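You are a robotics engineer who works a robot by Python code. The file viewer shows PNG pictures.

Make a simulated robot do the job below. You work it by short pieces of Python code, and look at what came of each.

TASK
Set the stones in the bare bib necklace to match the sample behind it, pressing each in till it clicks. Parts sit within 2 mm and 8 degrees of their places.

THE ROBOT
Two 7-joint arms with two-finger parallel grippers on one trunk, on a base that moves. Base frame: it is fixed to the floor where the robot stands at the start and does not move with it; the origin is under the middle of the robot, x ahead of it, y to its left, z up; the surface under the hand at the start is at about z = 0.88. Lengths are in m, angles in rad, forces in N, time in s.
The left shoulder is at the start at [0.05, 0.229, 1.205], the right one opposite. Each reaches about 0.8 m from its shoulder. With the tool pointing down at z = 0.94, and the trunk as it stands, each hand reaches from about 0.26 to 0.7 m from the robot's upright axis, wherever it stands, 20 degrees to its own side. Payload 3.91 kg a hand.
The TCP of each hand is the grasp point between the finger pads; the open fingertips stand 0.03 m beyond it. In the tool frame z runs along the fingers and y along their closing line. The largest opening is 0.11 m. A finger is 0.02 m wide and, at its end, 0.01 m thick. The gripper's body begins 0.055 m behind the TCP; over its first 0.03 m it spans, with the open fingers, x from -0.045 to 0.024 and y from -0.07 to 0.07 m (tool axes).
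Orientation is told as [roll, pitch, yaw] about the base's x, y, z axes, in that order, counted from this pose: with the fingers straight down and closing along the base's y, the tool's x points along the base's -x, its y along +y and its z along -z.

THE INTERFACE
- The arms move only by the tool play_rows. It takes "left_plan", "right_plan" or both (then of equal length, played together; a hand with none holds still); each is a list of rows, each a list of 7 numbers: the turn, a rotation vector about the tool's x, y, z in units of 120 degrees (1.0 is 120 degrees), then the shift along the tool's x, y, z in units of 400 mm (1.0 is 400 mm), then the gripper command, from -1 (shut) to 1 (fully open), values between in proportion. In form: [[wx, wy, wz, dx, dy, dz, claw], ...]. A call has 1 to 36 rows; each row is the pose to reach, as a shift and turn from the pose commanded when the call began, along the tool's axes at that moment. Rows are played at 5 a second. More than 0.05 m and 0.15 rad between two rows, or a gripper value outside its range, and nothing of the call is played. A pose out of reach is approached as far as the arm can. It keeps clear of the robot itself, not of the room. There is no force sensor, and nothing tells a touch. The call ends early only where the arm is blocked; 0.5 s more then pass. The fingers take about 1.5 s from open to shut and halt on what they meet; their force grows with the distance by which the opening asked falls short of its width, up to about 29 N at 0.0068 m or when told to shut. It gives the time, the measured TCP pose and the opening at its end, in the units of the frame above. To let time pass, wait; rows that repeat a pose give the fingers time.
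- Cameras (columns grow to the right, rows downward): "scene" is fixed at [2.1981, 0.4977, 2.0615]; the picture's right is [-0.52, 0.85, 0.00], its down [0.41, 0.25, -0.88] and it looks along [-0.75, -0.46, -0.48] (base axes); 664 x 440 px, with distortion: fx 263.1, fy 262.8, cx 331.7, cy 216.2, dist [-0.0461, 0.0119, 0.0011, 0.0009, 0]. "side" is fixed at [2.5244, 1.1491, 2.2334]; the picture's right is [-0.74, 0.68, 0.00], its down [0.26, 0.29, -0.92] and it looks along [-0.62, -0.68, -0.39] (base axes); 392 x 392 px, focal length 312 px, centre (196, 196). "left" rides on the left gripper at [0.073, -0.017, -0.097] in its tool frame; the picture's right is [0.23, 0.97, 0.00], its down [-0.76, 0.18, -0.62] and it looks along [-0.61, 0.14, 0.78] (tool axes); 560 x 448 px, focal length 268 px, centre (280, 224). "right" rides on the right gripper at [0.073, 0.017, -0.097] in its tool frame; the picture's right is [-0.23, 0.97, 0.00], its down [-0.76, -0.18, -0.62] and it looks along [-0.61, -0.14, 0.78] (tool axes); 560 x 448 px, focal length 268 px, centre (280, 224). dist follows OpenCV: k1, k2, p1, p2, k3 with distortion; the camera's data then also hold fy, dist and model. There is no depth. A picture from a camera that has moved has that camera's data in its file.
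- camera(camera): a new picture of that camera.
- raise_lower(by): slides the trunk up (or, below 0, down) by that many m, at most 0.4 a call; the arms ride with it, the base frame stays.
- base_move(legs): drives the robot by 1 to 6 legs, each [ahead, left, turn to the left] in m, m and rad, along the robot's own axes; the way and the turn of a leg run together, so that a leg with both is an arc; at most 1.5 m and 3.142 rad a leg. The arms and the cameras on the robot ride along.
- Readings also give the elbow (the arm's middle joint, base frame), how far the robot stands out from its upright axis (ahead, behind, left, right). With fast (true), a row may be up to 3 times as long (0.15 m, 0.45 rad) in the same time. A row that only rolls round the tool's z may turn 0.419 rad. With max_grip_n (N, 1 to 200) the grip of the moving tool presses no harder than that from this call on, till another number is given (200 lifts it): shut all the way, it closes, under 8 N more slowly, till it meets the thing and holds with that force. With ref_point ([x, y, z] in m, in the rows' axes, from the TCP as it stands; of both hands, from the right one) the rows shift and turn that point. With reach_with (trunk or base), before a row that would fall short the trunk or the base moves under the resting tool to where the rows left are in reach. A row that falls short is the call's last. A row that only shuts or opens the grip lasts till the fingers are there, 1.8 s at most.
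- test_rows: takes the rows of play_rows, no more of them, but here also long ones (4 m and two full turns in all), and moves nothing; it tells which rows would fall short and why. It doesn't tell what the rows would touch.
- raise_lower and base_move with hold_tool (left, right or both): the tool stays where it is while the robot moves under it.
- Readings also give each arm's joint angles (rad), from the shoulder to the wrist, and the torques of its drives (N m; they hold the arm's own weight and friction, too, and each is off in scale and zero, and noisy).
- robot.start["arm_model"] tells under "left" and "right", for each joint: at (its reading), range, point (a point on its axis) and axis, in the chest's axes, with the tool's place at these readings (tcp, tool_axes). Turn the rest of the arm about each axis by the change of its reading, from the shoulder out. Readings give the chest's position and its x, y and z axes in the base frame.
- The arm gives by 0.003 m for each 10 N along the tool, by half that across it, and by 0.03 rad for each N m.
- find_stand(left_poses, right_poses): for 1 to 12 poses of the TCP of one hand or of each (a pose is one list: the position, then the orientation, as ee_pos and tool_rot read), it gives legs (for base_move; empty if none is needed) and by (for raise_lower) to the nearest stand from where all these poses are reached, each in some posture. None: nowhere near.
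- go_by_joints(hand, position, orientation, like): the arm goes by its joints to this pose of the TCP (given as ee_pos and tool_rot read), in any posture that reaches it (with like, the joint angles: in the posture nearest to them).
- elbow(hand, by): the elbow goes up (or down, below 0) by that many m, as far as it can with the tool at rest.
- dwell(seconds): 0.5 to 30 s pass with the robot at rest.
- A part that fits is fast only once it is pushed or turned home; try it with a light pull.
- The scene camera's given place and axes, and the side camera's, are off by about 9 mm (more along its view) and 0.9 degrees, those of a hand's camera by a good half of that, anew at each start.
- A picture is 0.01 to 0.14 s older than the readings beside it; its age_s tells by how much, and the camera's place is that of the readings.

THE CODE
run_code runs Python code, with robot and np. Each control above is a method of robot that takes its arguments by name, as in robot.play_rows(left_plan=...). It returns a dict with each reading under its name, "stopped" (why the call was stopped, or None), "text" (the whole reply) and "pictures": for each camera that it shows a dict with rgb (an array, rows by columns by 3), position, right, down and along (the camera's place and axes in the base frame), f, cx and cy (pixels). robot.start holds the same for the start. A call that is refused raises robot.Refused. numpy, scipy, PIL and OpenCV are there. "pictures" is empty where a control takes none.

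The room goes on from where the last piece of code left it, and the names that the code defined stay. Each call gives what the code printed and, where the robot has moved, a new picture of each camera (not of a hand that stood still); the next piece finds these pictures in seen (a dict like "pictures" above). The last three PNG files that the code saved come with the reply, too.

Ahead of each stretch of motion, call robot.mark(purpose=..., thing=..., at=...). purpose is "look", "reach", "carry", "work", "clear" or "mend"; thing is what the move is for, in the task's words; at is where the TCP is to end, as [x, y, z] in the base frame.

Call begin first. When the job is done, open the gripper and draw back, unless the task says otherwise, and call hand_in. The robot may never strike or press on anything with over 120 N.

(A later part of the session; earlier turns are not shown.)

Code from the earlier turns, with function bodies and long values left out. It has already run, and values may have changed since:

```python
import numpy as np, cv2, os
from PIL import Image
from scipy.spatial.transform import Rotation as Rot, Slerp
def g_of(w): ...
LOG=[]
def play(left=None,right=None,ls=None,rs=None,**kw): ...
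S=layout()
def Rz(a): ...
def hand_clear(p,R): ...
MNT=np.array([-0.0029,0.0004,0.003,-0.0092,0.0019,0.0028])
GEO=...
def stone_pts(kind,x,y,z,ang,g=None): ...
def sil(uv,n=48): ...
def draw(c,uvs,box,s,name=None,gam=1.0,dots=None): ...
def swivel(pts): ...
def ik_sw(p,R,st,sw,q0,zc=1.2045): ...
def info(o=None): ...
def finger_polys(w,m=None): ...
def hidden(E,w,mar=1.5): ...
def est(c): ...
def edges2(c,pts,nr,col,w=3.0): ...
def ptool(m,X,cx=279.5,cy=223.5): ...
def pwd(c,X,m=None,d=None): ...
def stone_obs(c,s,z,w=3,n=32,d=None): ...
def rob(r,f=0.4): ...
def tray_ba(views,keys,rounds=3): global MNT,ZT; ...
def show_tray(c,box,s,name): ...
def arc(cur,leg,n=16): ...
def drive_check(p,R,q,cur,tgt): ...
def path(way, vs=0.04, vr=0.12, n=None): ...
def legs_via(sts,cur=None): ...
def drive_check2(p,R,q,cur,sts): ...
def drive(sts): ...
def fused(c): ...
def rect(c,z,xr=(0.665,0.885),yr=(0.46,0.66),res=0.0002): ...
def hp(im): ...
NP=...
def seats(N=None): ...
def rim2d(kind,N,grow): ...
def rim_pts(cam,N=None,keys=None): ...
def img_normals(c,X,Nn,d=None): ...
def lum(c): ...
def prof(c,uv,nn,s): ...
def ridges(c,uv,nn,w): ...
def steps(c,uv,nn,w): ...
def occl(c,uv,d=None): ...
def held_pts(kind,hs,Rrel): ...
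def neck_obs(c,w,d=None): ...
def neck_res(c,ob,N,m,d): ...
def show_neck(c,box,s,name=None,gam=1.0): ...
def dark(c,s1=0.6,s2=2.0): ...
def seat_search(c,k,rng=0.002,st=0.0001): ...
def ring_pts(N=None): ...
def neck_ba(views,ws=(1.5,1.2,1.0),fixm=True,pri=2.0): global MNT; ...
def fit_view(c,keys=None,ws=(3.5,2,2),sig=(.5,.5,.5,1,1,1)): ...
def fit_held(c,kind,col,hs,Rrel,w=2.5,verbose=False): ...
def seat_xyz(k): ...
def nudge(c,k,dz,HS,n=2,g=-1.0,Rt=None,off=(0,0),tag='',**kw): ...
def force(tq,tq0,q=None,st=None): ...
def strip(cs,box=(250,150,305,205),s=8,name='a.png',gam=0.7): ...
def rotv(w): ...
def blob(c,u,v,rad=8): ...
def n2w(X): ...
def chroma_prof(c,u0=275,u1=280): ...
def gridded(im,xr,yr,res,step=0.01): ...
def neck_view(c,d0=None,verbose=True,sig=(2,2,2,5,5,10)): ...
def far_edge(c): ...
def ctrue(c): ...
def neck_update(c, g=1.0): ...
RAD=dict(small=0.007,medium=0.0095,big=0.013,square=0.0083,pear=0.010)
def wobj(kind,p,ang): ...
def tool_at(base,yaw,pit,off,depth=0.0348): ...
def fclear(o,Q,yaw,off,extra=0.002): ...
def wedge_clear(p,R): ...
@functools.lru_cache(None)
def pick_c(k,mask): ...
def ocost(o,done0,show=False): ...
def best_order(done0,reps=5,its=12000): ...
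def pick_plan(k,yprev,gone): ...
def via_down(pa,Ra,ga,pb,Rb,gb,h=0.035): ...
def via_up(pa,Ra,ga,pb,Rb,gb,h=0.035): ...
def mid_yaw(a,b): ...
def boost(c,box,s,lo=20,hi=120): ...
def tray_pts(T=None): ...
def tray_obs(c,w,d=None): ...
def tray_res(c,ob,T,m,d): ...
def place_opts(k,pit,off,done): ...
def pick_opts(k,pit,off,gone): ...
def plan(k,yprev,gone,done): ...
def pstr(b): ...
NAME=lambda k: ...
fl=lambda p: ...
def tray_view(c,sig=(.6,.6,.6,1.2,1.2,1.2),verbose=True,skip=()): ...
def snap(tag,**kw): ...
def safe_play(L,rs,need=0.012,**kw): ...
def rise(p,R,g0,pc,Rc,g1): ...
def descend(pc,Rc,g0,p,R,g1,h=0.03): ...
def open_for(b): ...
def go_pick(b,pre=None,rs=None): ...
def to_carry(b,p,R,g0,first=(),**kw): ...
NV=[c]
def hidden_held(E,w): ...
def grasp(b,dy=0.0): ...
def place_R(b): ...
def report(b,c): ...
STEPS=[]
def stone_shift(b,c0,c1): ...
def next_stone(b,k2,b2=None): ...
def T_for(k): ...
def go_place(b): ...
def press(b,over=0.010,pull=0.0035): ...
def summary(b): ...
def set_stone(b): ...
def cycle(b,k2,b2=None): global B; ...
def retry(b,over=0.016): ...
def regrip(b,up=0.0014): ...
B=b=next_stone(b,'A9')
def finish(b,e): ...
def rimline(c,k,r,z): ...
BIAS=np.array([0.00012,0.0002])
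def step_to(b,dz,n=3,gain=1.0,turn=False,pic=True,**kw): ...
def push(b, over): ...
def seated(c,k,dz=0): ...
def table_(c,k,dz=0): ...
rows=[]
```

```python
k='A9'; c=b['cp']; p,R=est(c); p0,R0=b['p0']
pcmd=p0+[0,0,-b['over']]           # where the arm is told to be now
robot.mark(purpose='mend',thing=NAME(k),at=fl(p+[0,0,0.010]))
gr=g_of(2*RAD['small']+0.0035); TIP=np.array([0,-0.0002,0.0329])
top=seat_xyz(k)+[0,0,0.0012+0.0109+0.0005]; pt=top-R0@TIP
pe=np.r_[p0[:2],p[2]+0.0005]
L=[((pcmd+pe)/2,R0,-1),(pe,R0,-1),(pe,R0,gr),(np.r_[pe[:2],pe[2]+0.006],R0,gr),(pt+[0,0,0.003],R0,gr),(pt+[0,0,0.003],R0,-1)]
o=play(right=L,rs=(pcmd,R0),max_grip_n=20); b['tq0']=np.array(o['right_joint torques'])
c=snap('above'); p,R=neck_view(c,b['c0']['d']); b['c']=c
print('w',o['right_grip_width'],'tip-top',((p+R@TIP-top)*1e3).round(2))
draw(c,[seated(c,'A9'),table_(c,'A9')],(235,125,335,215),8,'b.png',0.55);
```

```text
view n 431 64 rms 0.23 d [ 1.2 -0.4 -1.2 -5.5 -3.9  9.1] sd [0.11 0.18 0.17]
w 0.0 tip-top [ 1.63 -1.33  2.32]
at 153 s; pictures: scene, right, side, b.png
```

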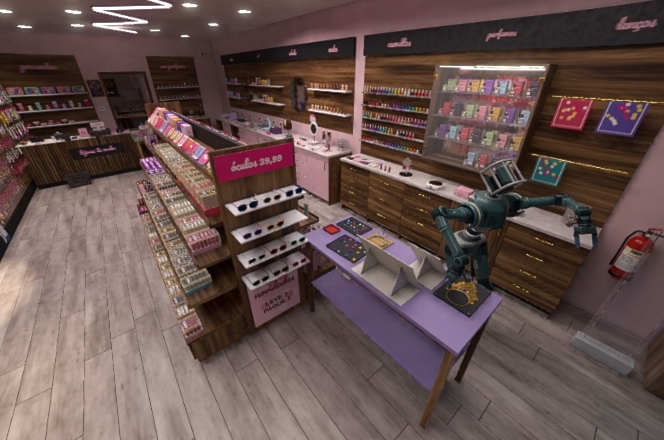

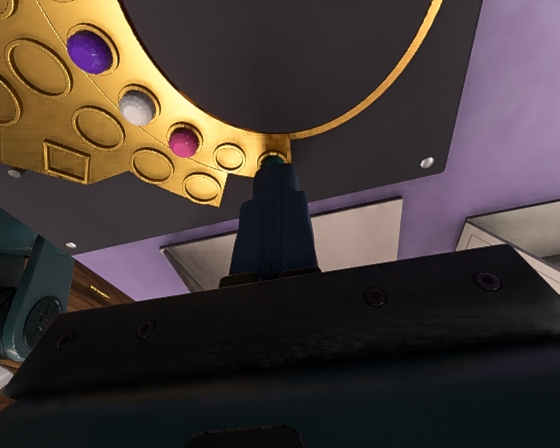

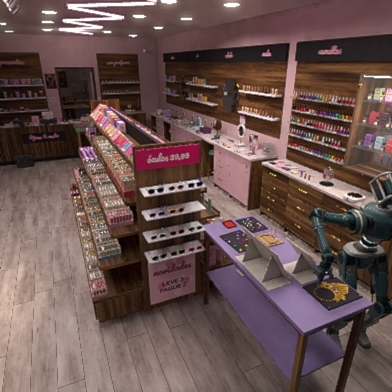

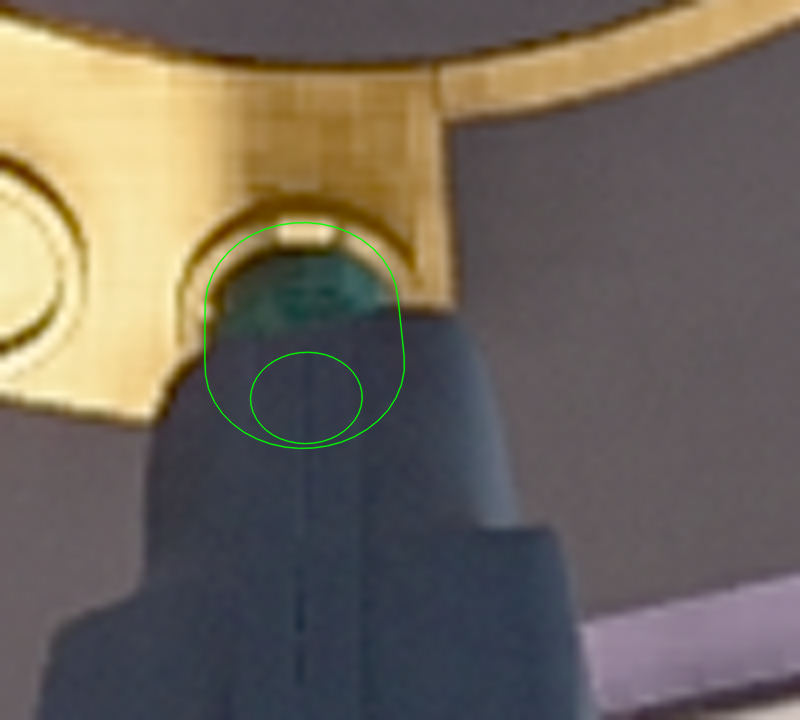

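```python
p,R=est(b['c']); robot.mark(purpose='work',thing=NAME(k),at=fl(top-R@TIP))
e=p+R@TIP-top; pt=p-e*[0.9,0.9,1]; cur=p; hist=[]
for over in (0.002,0.007,0.010,0.013,0.016,0.019):
    tgt=pt+[0,0,-over]
    o=play(right=([(np.r_[pt[:2],p[2]-0.001],R,-1)] if cur is p else [])+[(tgt,R,-1)],rs=(cur,R),max_grip_n=200); cur=tgt
    c=snap('top'); p1,R1=neck_view(c,b['c']['d'],verbose=False); b['c']=c; e1=(p1+R1@TIP-top)*1e3; f=force(o['right_joint torques'],b['tq0'])
    print(over,'tip-top',e1.round(2),'force',f.round(1),'d',(c['d']*1e3).round(1)); hist.append((over,e1[2],f[2]))
    if len(hist)>1 and hist[-2][1]-hist[-1][1]>0.8: print('click'); break
draw(c,[seated(c,'A9'),table_(c,'A9')],(235,125,335,215),8,'b.png',0.55);
```

```text
0.002 tip-top [ 0.67  0.33 -0.92] force [ 0.1 -1.6  5.1] d [ 0.8 -1.1 -0.9 -6.3 -2.9  7.7]
0.007 tip-top [ 0.73  0.49 -1.23] force [-1.4 -2.4 15.3] d [ 0.6 -0.7 -1.7 -5.9 -3.7  9.7]
0.01 tip-top [ 0.77  0.57 -1.37] force [-0.9 -2.7 17.6] d [ 0.7 -0.6 -1.7 -6.3 -3.8  9.8]
0.013 tip-top [ 0.86  0.72 -1.47] force [-2.1 -3.7 25.8] d [ 1.9 -2.3 -0.2 -5.9 -3.2  9. ]
0.016 tip-top [ 0.91  0.77 -1.52] force [-2.2 -4.1 28.9] d [ 1.9 -2.4 -0.2 -6.7 -2.4  9.2]
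0.019 tip-top [ 0.85  0.76 -1.68] force [-1.1 -4.3 34.3] d [ 0.9 -2.1 -0.8 -7.5 -2.2  8.1]
at 156 s; pictures: scene, right, left, side, b.png
```

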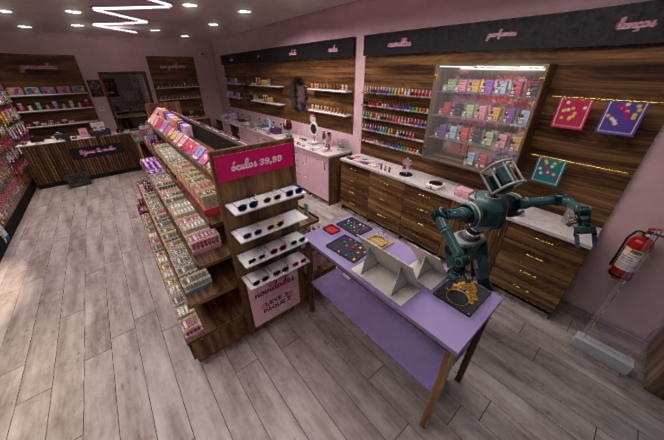

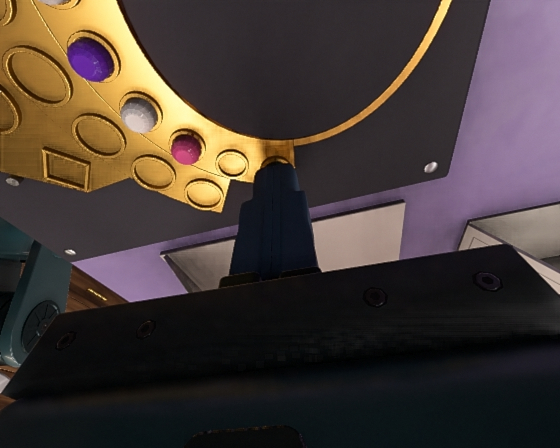

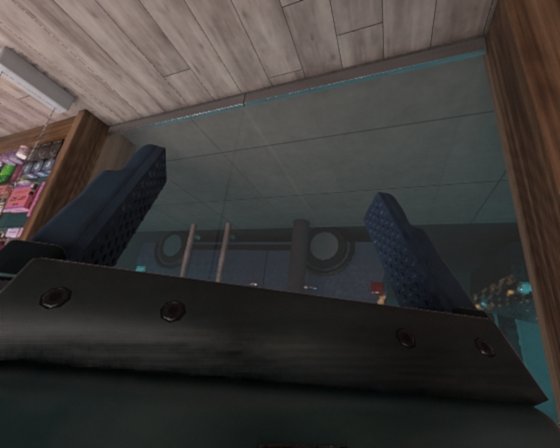

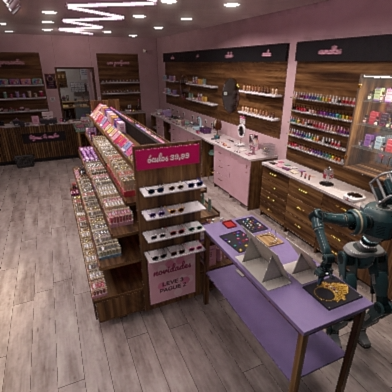

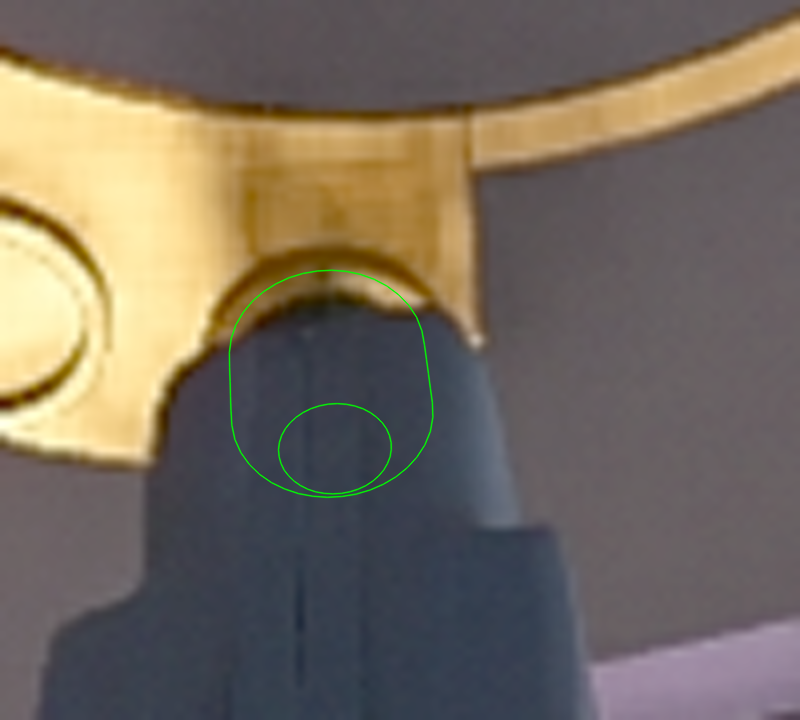

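```python
p1,R1=est(b['c']); gr=g_of(2*RAD['small']+0.005)
HSn=np.array([0.0005,-0.00025,0.0358]); pg=seat_xyz(k)-R@HSn
robot.mark(purpose='work',thing=NAME(k),at=fl(pg))
# the commanded pose is 'cur' in the frame of the picture taken before the press
off=np.r_[(p1-pt)[:2]*0.5,0]
pu=np.r_[pt[:2],pt[2]+0.0015]
L=[((cur+pu)/2,R,-1),(pu,R,-1),(pu,R,gr),(np.r_[(pg-off)[:2],pu[2]-0.003],R,gr),(pg-off,R,gr)]
o=play(right=L,rs=(cur,R))
c=snap('open'); p,R=neck_view(c,b['c']['d']); b['c']=c
print('stone in hand',(R.T@(seat_xyz(k)-p)*1e3).round(2),'w',o['right_grip_width'])
Image.fromarray(np.hstack([draw(c,[seated(c,'A9'),table_(c,'A9')],(245,145,315,210),8,None,0.55),draw(c,[],(245,145,315,210),8,None,0.55)])).save('b.png')
```

```text
view n 377 65 rms 0.26 d [ 0.4 -2.2  0.1 -4.6 -2.7  5.7] sd [0.12 0.16 0.17]
stone in hand [-0.22  0.27 36.37] w 0.0186
at 158 s; pictures: scene, right, left, side, b.png
```

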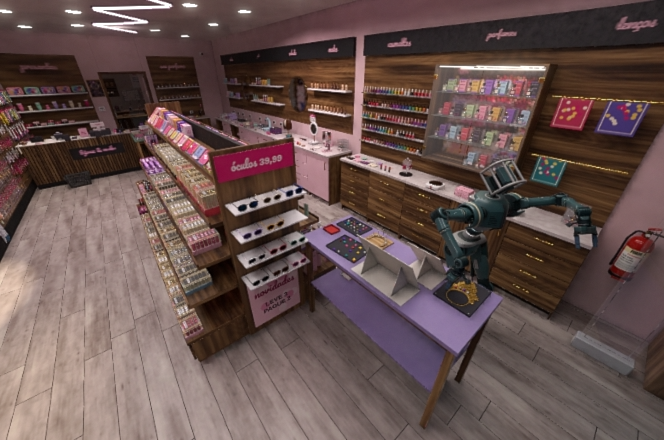

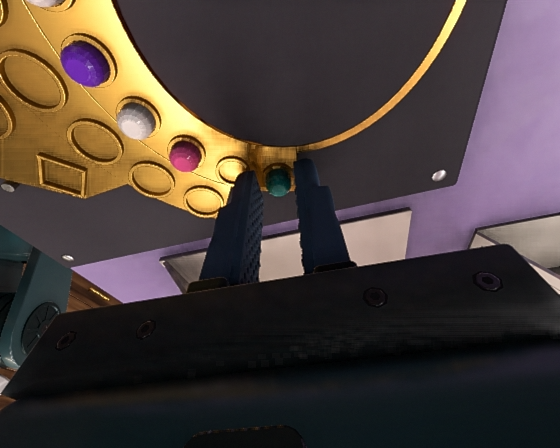

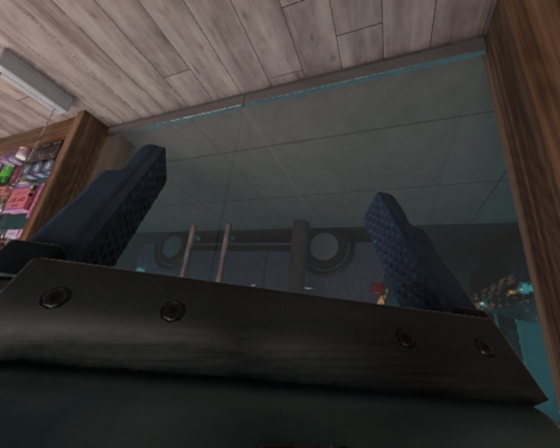

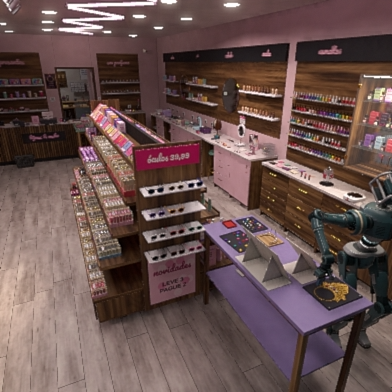

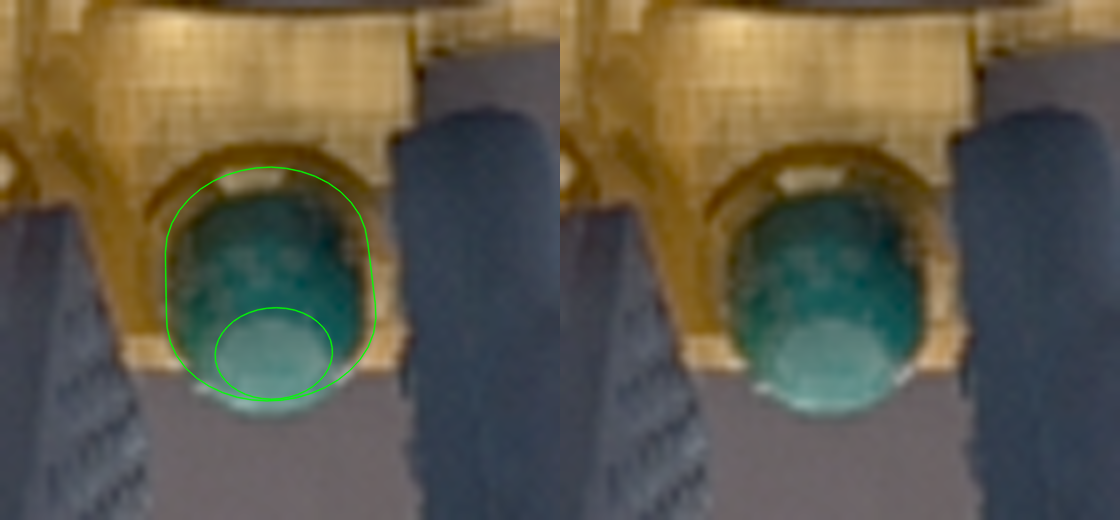

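```python
p,R=est(b['c']); hs=R.T@(seat_xyz(k)+[0,0,0.0012]-p); dy=hs[1]+0.00025; p2=p+R[:,1]*dy*0.8
o=play(right=[(p2,R,gr),(p2,R,-1)],rs=(p,R),max_grip_n=2); b['tq0']=np.array(o['right_joint torques'])
c=snap('lightgrip',held=b['held']); p1,R=neck_view(c,b['c']['d']); hs=R.T@(seat_xyz(k)+[0,0,0.0012]-p1); print('in hand',(hs*1e3).round(2),o['right_grip_width'])
b['held']=b['held']-b['HS']+hs; b['HS']=hs; c['held']=b['held']; e1=report(b,c)
o=play(right=[(p1+[0,0,z],R,-1) for z in(0.0018,0.0035)],rs=(p1,R),max_grip_n=2)
c2_=snap('pull',held=b['held']); neck_view(c2_,c['d'],verbose=True,sig=(4,4,4,30,30,15)); e2=report(b,c2_); s2=stone_shift(b,c,c2_); b['c']=c2_
print('rose',e2[2]-e1[2]+s2[0]/0.95,s2,'force',force(o['right_joint torques'],b['tq0']).round(1))
Image.fromarray(np.hstack([draw(x,[],(245,145,315,210),8,None,0.55) for x in(c,c2_)])).save('b.png')
```

```text
view n 358 65 rms 0.24 d [ 1.5 -1.3 -0.8 -7.3 -3.6  8.2] sd [0.12 0.16 0.17]
in hand [-0.96  0.52 34.8 ] 0.0135
  stone-seat [0.  0.  1.2] tilt mrad [-5.  4.] 
  view n 375 65 rms 0.23 d [ 0.8 -0.8 -1.6 -9.9 -1.8 11. ] sd [0.12 0.17 0.18]
  stone-seat [ 0.68 -0.62  3.9 ] tilt mrad [-4.  9.] 
rose 2.81009851628735 (np.float64(0.1000000000000032), np.float64(0.9788709335748588)) force [ 2.4 -0.4 -4.6]
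at 160 s; pictures: scene, right, side, b.png
```

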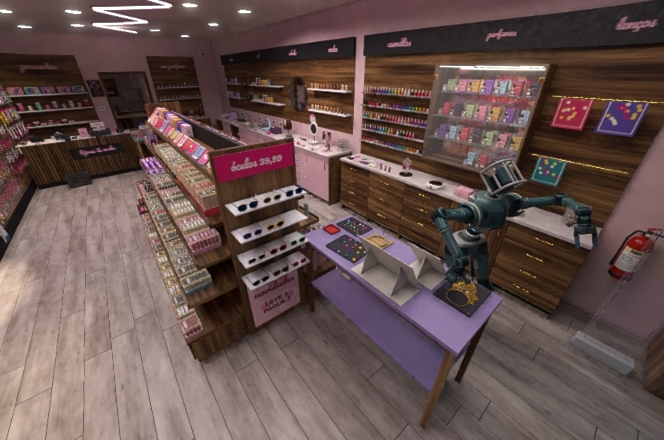

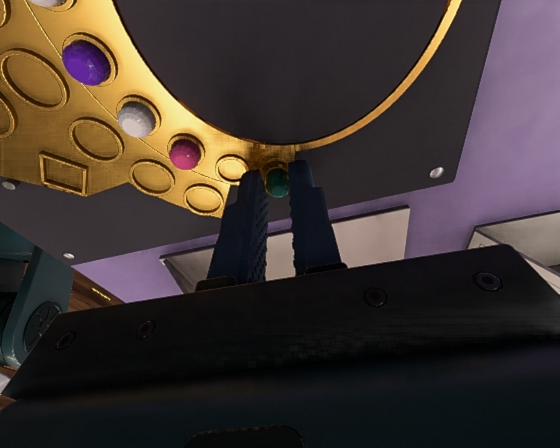

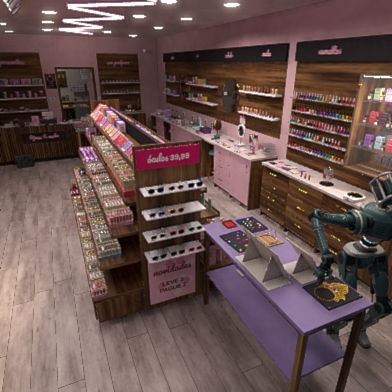

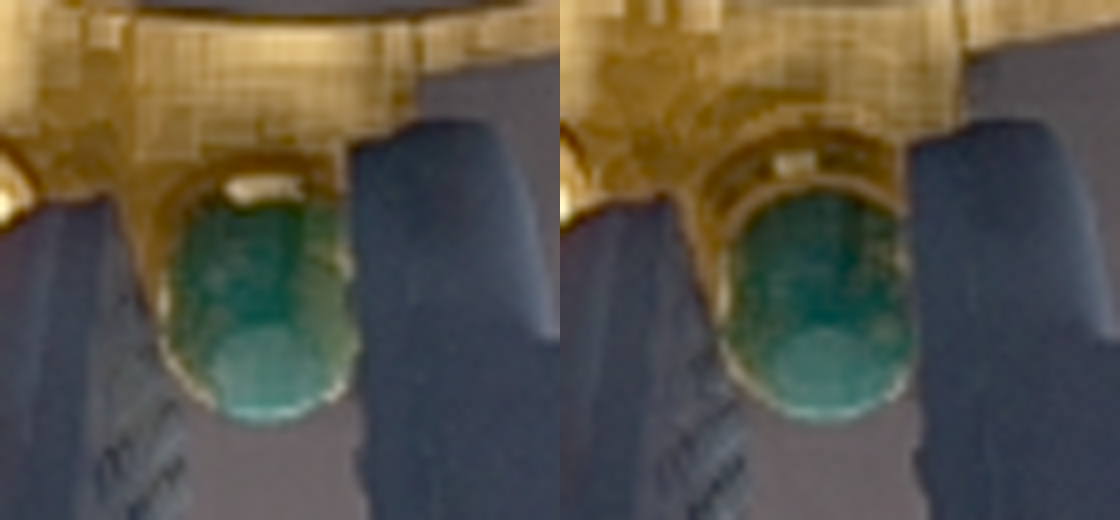

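```python
p,R=est(b['c']); robot.mark(purpose='mend',thing=NAME(k),at=fl(seat_xyz(k)-R@b['HS']))
e=p+R@b['HS']-seat_xyz(k); pt=p-[e[0]*0.85,e[1]*0.85,e[2]]
print([round(hand_clear(pt+[0,0,z],R),4) for z in(0,0.015,0.03)])
o=play(right=[(p+[0,0,0.004],R,-1),(pt+[0,0,0.020],R,-1),(pt+[0,0,0.030],R,-1),(pt+[0,0,0.028],R,-1),(pt+[0,0,0.014],R,-1),(pt+[0,0,0.006],R,-1)],rs=(p,R),max_grip_n=20); b['tq0']=np.array(o['right_joint torques'])
c=snap('hover',held=b['held']); neck_view(c,b['c']['d']); b['c']=c; e=report(b,c); print(o['right_grip_width'])
show_neck(c,(130,40,430,260),4,'a.png',0.8)
draw(c,[sil(ptool(MNT,b['held']))[0]],(235,135,335,225),8,'b.png',0.6);
```

```text
[np.float64(0.03), np.float64(0.0297), np.float64(0.0292)]
  view n 398 66 rms 0.25 d [ 1.5 -1.9 -1.6 -6.  -3.  10.9] sd [0.11 0.16 0.16]
  stone-seat [0.16 0.26 5.27] tilt mrad [-5.  6.] 
0.0126
at 162 s; pictures: scene, side, a.png, b.png
```

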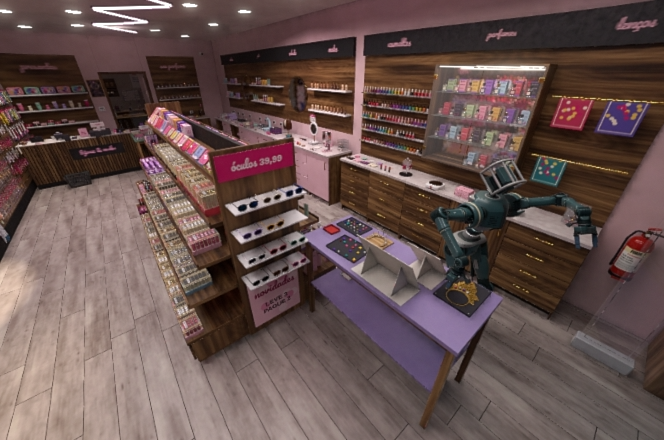

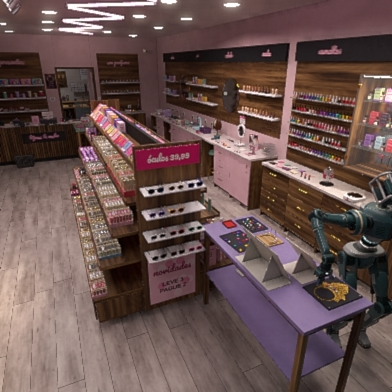

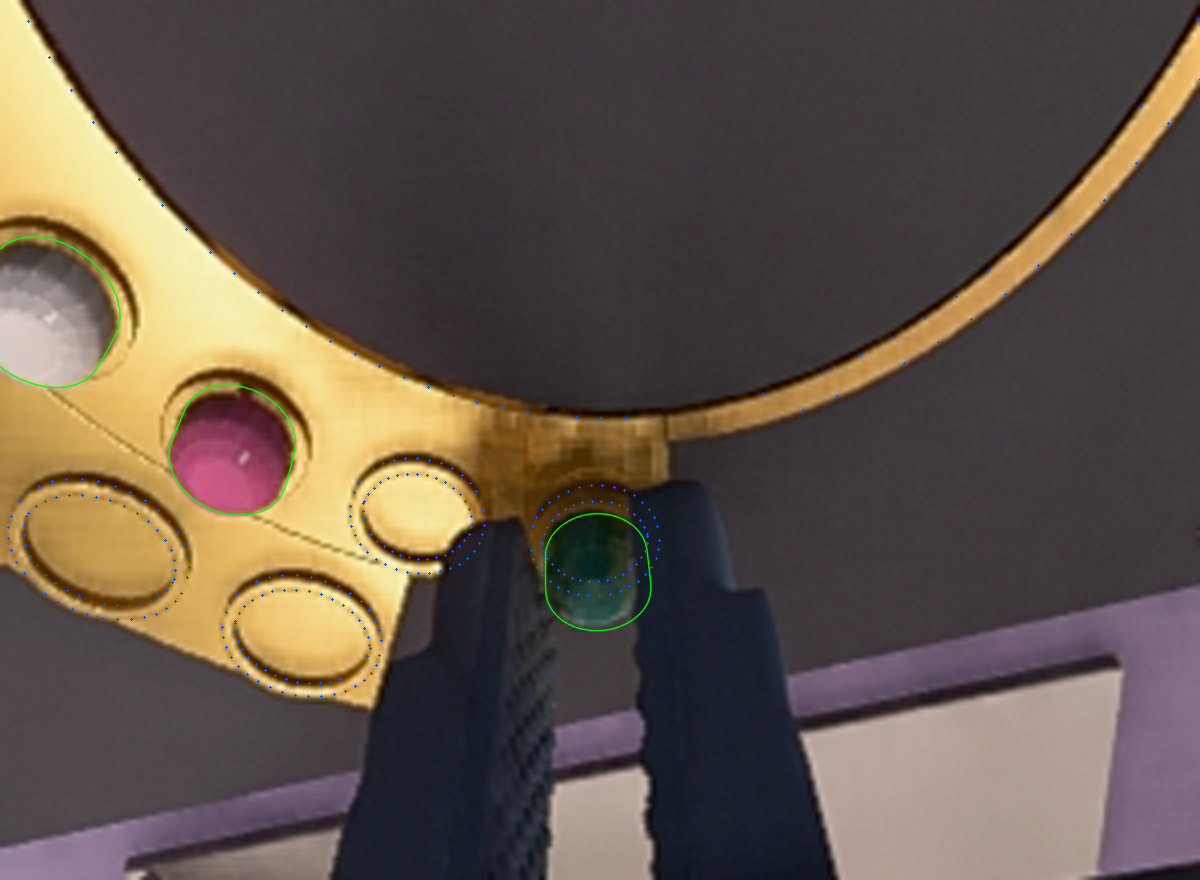

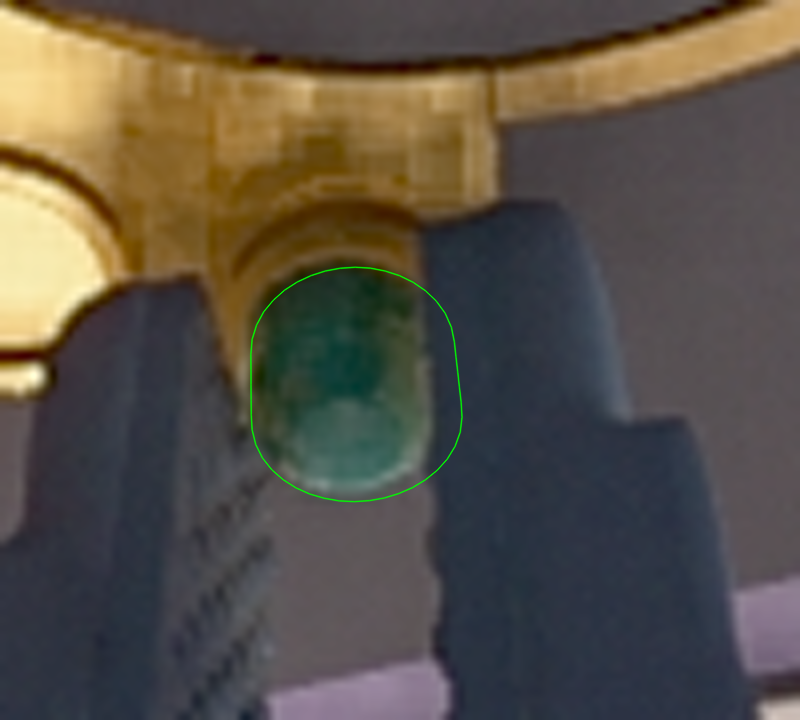

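```python
hs=np.array([-0.0008,-0.00028,0.0357]); b['held']=b['held']-b['HS']+hs; b['HS']=hs; b['c']['held']=b['held']
draw(b['c'],[sil(ptool(MNT,b['held']))[0]],(235,135,335,225),8,'a.png',0.6)
BIAS[:]=0
report(b,b['c'])
e=step_to(b,-0.0003,gain=0.85,pic=False); c=b['c']
Image.fromarray(np.hstack([draw(c,[seated(c,'A9'),table_(c,'A9')],(245,145,315,210),8,None,0.55),draw(c,[],(245,145,315,210),8,None,0.55)])).save('b.png')
```

```text
stone-seat [-0.58  0.56  4.35] tilt mrad [-5.  6.] 
  view n 375 67 rms 0.24 d [ 0.1 -0.3 -0.7 -5.6 -2.   7. ] sd [0.12 0.16 0.17]
  stone-seat [-0.36  0.44  2.13] tilt mrad [-5.  6.] 
  force [1.2 0.5 1.4]
at 163 s; pictures: scene, side, a.png, b.png
```

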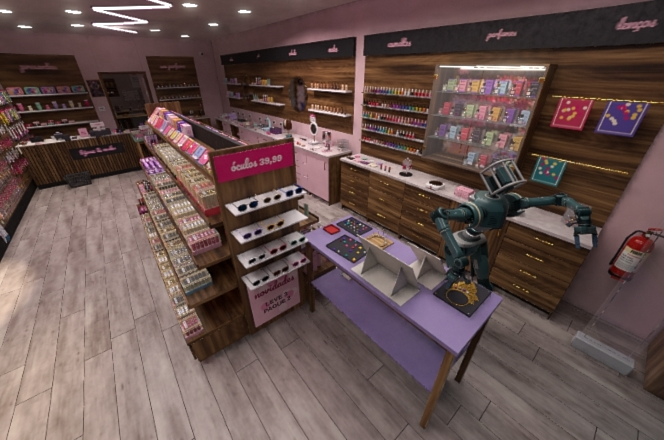

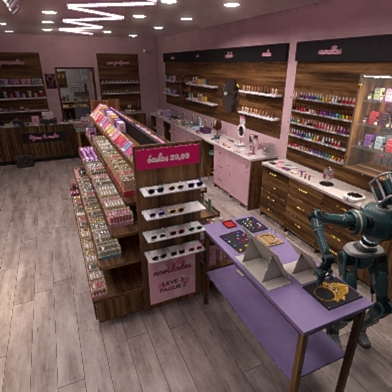

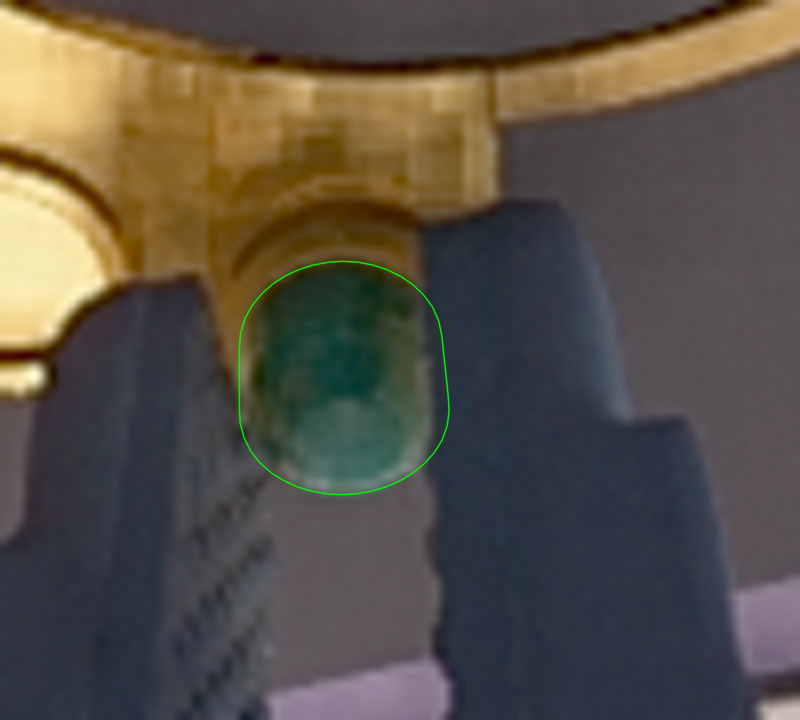

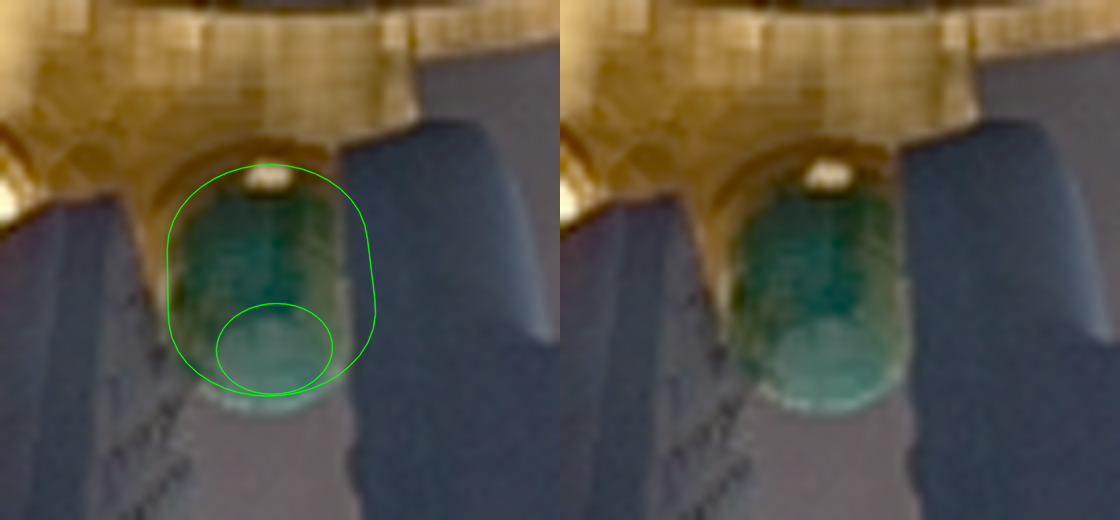

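```python
p,R=est(b['c']); e=p+R@b['HS']-seat_xyz(k); pc=p+[0,0,b['zc']]
tg=np.r_[(p-e*1.0)[:2],p[2]-e[2]+0.0]
o=play(right=[(np.r_[(pc+tg)[:2]/2,p[2]+0.0005],R,-1),(np.r_[tg[:2],p[2]+0.0003],R,-1),(tg,R,-1)],rs=(pc,R))
c=snap('near',held=b['held']); p2,R2=neck_view(c,b['c']['d']); b['c']=c; e2=report(b,c); b['zc']=-e2[2]*1e-3
print('force',force(o['right_joint torques'],b['tq0']).round(1))
os.remove('a.png')
Image.fromarray(np.hstack([draw(c,[seated(c,'A9'),table_(c,'A9')],(245,145,315,210),8,None,0.55),draw(c,[],(245,145,315,210),8,None,0.55)])).save('b.png')
```

```text
view n 365 65 rms 0.24 d [ 0.7  0.9 -1.  -6.5 -4.6  9.9] sd [0.12 0.15 0.17]
  stone-seat [-0.24  0.04  1.3 ] tilt mrad [-4.  6.] 
force [-2.  -0.4  3.5]
at 163 s; pictures: scene, side, b.png
```

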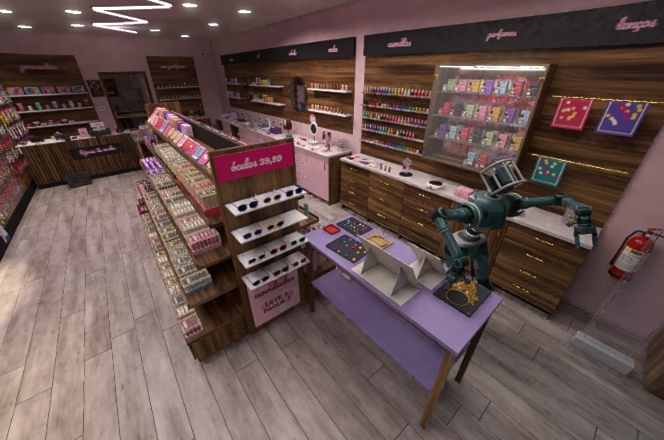

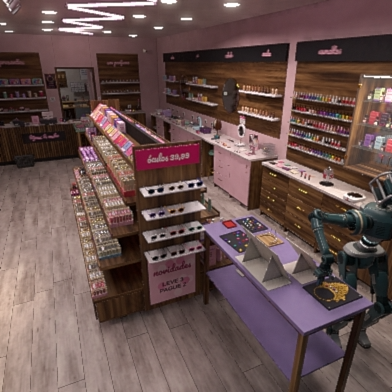

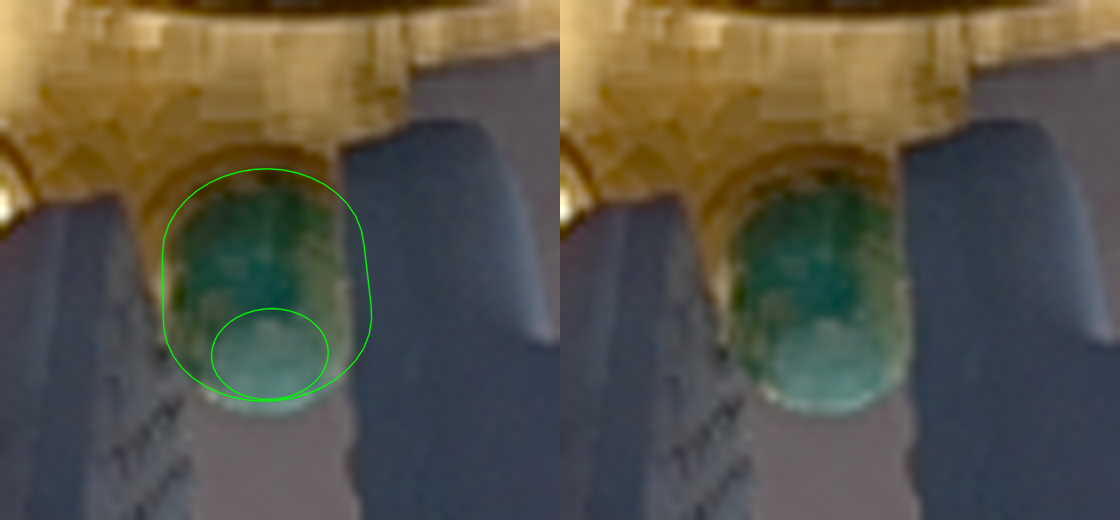

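```python
s_=push(b,0.010); c=b['cp']
Image.fromarray(np.hstack([draw(c,[seated(c,'A9'),table_(c,'A9')],(245,145,315,210),8,None,0.55),draw(c,[],(245,145,315,210),8,None,0.55)])).save('b.png')
```

```text
stone-seat [-0.15  0.21  0.47] tilt mrad [-8. 12.] 
  peak: sank -0.54 slip px 1.3 (0.97) force [-0.3 -3.5 17.6] w 0.0132 d [ 1.1 -1.2 -0.7 -5.6 -2.2  8.5]
at 164 s; pictures: scene, side, b.png
```

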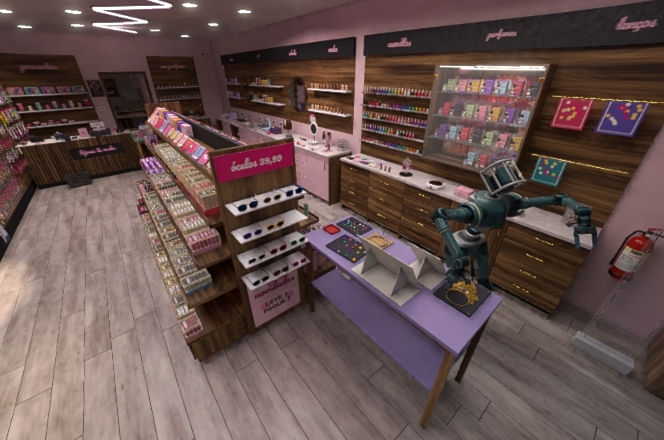

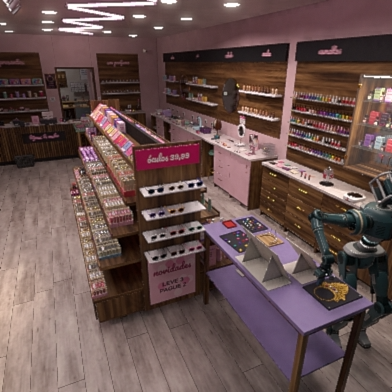

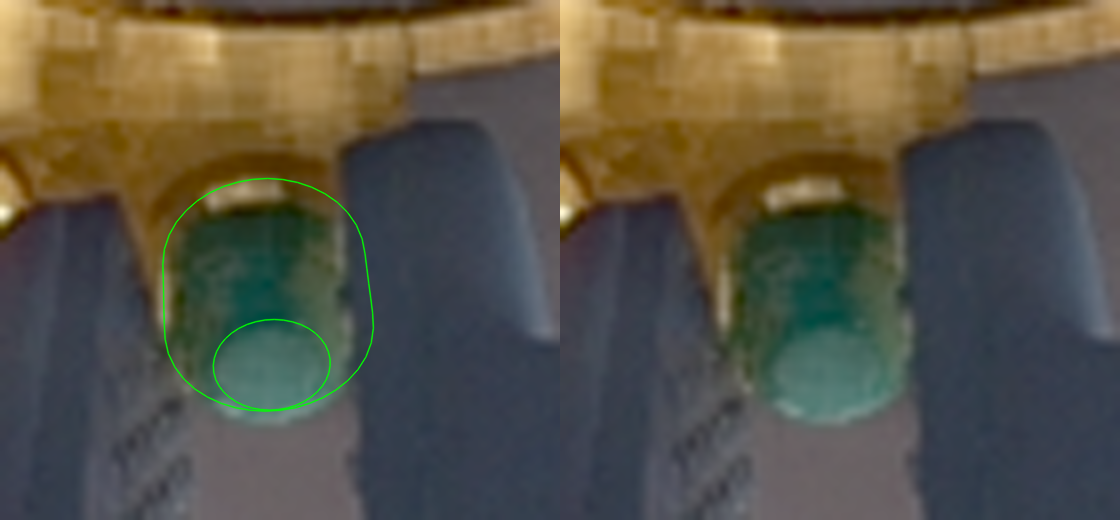

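```python
print(LOG[-1].keys())
print(LOG[-1]['text'])
for o in LOG[-24:]:
    print(round(o.get('time',0),1) if 'time' in o else '',o['right_grip_width'],np.round(o['right_ee_pos'],4) if 'right_ee_pos' in o else '',o['right_joint torques'])
```

```text
dict_keys(['stopped', 'text', 't', 'left_ee_pos', 'left_tool_rot', 'left_grip_width', 'left_joint angles', 'left_joint torques', 'left_elbow', 'right_ee_pos', 'right_tool_rot', 'right_grip_width', 'right_joint angles', 'right_joint torques', 'right_elbow', "right joints allow a turn about the tool's z of", 'trunk travel left (down, up)', 'robot x, y, heading', 'stands out', 'chest position', 'chest axes', 'pictures'])
t: 164.1
left_ee_pos: [0.2848, 1.1544, 1.1597]
left_tool_rot: [-0.003, -0.551, 0.667]
left_grip_width: 0.1101
left_joint angles: [1.984, 1.052, -1.723, 1.824, -1.593, 1.243, -2.608]
left_joint torques: [11.66, -3.22, 6.69, -1.85, -0.29, -0.23, 0.02]
left_elbow: [-0.0792, 1.0282, 1.2716]
right_ee_pos: [0.8173, 0.496, 0.9313]
right_tool_rot: [0.005, -0.141, -1.936]
right_grip_width: 0.0132
right_joint angles: [-0.283, 1.871, -0.304, 1.674, -1.337, 1.107, -0.236]
right_joint torques: [2.44, 4.65, 4.12, -0.27, 0.21, -1.17, -0.04]
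right_elbow: [0.6675, 0.3267, 1.2823]
right joints allow a turn about the tool's z of: [4.014, -2.793]
trunk travel left (down, up): [-0.424, 0.079]
robot x, y, heading: [0.1879, 0.573, 0.933]
stands out: [0.567, 0.295, 0.555, 0.608]
chest position: [0.1854, 0.5691, 1.2053]
chest axes: [[0.5963, 0.8027, 0.0014], [-0.8027, 0.5963, -0.0013], [-0.0019, -0.0003, 1.0]]
 0.0127 [ 0.753  -0.3152  0.9196] [4.51, 11.84, 6.06, -3.56, -0.13, 0.12, -0.05]
 0.0127 [ 0.5826 -0.1158  1.1171] [6.15, 6.65, 5.68, -5.07, -0.04, 0.18, -0.07]
 0.0127 [0.7113 0.5819 1.1174] [5.84, 6.73, 5.9, -4.83, -0.06, 0.21, -0.05]
 0.0127 [0.8169 0.4913 0.9383] [6.12, 10.02, 6.4, -2.2, -0.14, 0.07, 0.01]
 0.0127 [0.8187 0.4946 0.9351] [5.91, 9.71, 6.55, -2.81, -0.15, 0.1, 0.0]
 0.0127 [0.8178 0.4953 0.9332] [6.02, 9.13, 5.91, -2.44, 0.02, 0.08, -0.1]
 0.0123 [0.8174 0.4939 0.9345] [5.26, 8.65, 6.45, -1.51, 0.01, -0.1, -0.03]
 0.0136 [0.8173 0.4958 0.9352] [6.46, 10.26, 6.61, -2.55, -0.09, 0.28, -0.09]
 0.0132 [0.8186 0.4951 0.9331] [4.48, 7.93, 5.86, -2.02, -0.19, -0.34, 0.02]
 0.0126 [0.8181 0.4942 0.9311] [0.31, 1.84, 1.8, 0.69, 0.27, -1.76, 0.02]
 0.0 [0.8182 0.4943 0.9422] [6.43, 10.17, 6.32, -2.59, -0.12, 0.15, -0.05]
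 0.0 [0.8172 0.4953 0.9389] [5.08, 8.48, 6.2, -1.87, -0.12, -0.11, 0.03]
 0.0 [0.8172 0.4955 0.9386] [2.91, 5.58, 4.31, -1.43, -0.07, -0.83, 0.03]
 0.0 [0.8172 0.4956 0.9385] [2.25, 4.91, 3.76, -0.95, 0.0, -1.09, 0.01]
 0.0 [0.8172 0.4964 0.9384] [0.7, 2.58, 2.29, -0.47, -0.05, -1.76, 0.02]
 0.0 [0.8172 0.4965 0.9384] [-0.15, 1.72, 1.77, -0.16, -0.02, -2.05, 0.04]
 0.0 [0.8171 0.4966 0.9383] [-1.53, -0.17, 0.33, 0.83, 0.19, -2.26, 0.04]
 0.0186 [0.8169 0.4961 0.931 ] [4.97, 8.23, 6.02, -2.32, -0.14, -0.12, -0.01]
 0.0135 [0.8169 0.4965 0.9305] [5.9, 8.66, 5.13, -3.18, -0.29, -0.01, -0.06]
 0.0134 [0.8168 0.4952 0.9333] [6.04, 9.87, 6.41, -2.38, -0.13, 0.18, -0.04]
 0.0126 [0.816  0.4965 0.9354] [6.52, 10.04, 6.44, -2.24, -0.03, 0.16, -0.03]
 0.0126 [0.8175 0.4957 0.9315] [5.89, 9.46, 5.54, -1.57, -0.02, 0.14, -0.02]
 0.0126 [0.8161 0.4943 0.9324] [5.66, 9.31, 6.6, -2.87, -0.13, 0.05, -0.08]
 0.0132 [0.8173 0.496  0.9313] [2.44, 4.65, 4.12, -0.27, 0.21, -1.17, -0.04]
at 164 s; pictures: none, as the robot has not moved
```

```python
def above(b,cur,R0,pnow):
    # from a held, pressed stone to shut fingertips 2 mm over its top
    k=b['k']; kind=S[k]['kind']; gr=g_of(2*RAD[kind]+0.0035); g=GEO[kind]
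    top=seat_xyz(k)+[0,0,0.0012+g[1]+g[2]+0.0035*abs(b['pit'])]; pt=top-R0@TIP; b['top']=top
    pe=np.r_[cur[:2],pnow[2]+0.0007]
    L=[((cur+pe)/2,R0,-1),(pe,R0,-1),(pe,R0,gr),(pe+[0,0,0.006],R0,gr),(pt+[0,0,0.002],R0,gr),(pt+[0,0,0.002],R0,-1)]
    o=play(right=L,rs=(cur,R0)); b['tq0']=np.array(o['right_joint torques'])
    c=snap('above'); p,R=neck_view(c,b['c']['d']); b['c']=c; print('tip-top',((p+R@TIP-top)*1e3).round(2))
def toppress(b,overs):
    top=b['top']; p,R=est(b['c']); robot.mark(purpose='work',thing=NAME(b['k']),at=fl(top-R@TIP))
    e=p+R@TIP-top; pt=p-e*[0.85,0.85,1]; cur=p; hist=[]; dirn=np.r_[R[:2,2]*0.5,-1]
    for over in overs:
        tgt=pt+dirn*over
        o=play(right=([(np.r_[pt[:2],p[2]-0.001],R,-1)] if cur is p else [])+[(tgt,R,-1)],rs=(cur,R)); cur=tgt
        c=snap('top'); p1,R1=neck_view(c,b['c']['d'],verbose=False); b['c']=c; e1=(p1+R1@TIP-top)*1e3; f=force(o['right_joint torques'],b['tq0'])
        print(over,'tip-top',e1.round(2),'force',f.round(1),'d',(c['d']*1e3).round(1)); hist.append((over,e1[2],f[2]))
        if e1[2]+0.026*f[2]<-1.6: print('click'); break
    b['cur']=(cur,R,pt)
robot.mark(purpose='mend',thing=NAME(k),at=fl(top-R@TIP))
p0,R0=b['p0']; above(b,p0+[0,0,-b['over']],R0,est(b['cp'])[0])
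toppress(b,(0.003,0.010,0.017,0.026))
```

```text
view n 439 64 rms 0.23 d [ 1.5  0.9 -0.2 -6.9 -4.4 10.5] sd [0.11 0.18 0.17]
tip-top [ 0.35 -0.34  3.35]
0.003 tip-top [ 0.1  -0.19 -0.82] force [-1.1 -1.4  6. ] d [ 0.8  0.2 -1.1 -5.  -2.4 10.6]
0.01 tip-top [ 0.21 -0.   -1.11] force [ 0.5 -1.5 14.3] d [ 2.   0.7 -1.4 -5.4 -5.2 11.5]
0.017 tip-top [ 0.28  0.08 -1.41] force [-1.6 -1.9 29.6] d [-0.8 -0.3 -0.4 -5.9 -1.1 10.4]
0.026 tip-top [ 0.32  0.24 -1.58] force [ 1.2 -1.7 41. ] d [ 1.  -0.2 -0.1 -6.3 -1.9  9.9]
at 169 s; pictures: scene, right, left, side
```

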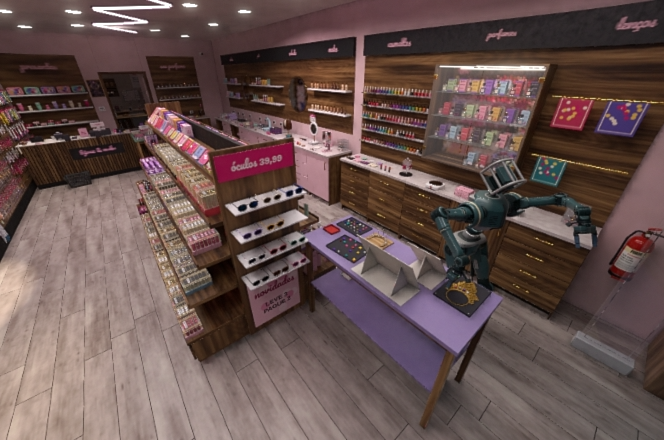

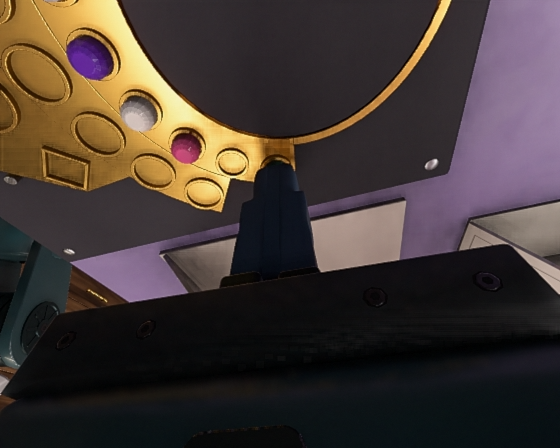

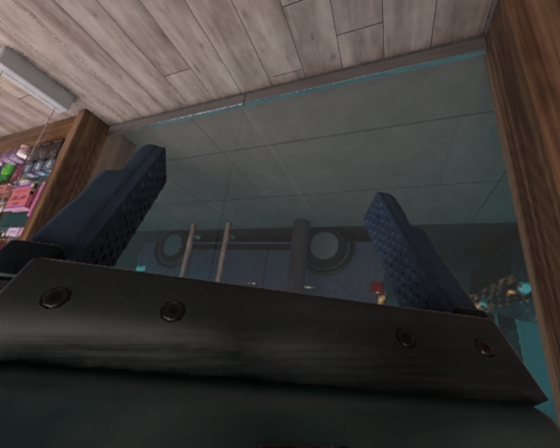

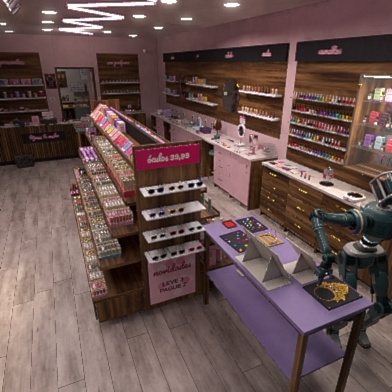

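```python
def around(b,hz=0.0367):
    k=b['k']; cur,R,pt=b['cur']; p1,R1=est(b['c']); gr=g_of(2*RAD[S[k]['kind']]+0.005)
    HSn=np.array([0.0003,-0.00025,hz]); pg=seat_xyz(k)-R@HSn
    robot.mark(purpose='work',thing=NAME(k),at=fl(pg))
    off=np.r_[(p1-pt)[:2]*0.5,0]; pu=np.r_[pt[:2],pt[2]+0.001]
    L=[((cur+pu)/2,R,-1),(pu,R,-1),(pu,R,gr),(np.r_[(pg-off)[:2],pu[2]-0.003],R,gr),(pg-off,R,gr)]
    o=play(right=L,rs=(cur,R))
    c=snap('open'); p,R=neck_view(c,b['c']['d']); b['c']=c
    print('seat in hand',(R.T@(seat_xyz(k)-p)*1e3).round(2),'w',o['right_grip_width'])
    Image.fromarray(np.hstack([draw(c,[seated(c,k),table_(c,k)],(245,145,315,210),8,None,0.55),draw(c,[rimline(c,k,NP['r_small'],NP['z']),rimline(c,k,NP['r_small']+NP['wall'],NP['z'])],(245,145,315,210),8,None,0.55)])).save('b.png')
around(b)
```

```text
view n 379 65 rms 0.25 d [ 1.3 -0.6 -0.6 -3.9 -3.8  8.3] sd [0.12 0.16 0.18]
seat in hand [ 0.53 -0.86 36.98] w 0.019
at 170 s; pictures: scene, right, left, side, b.png
```

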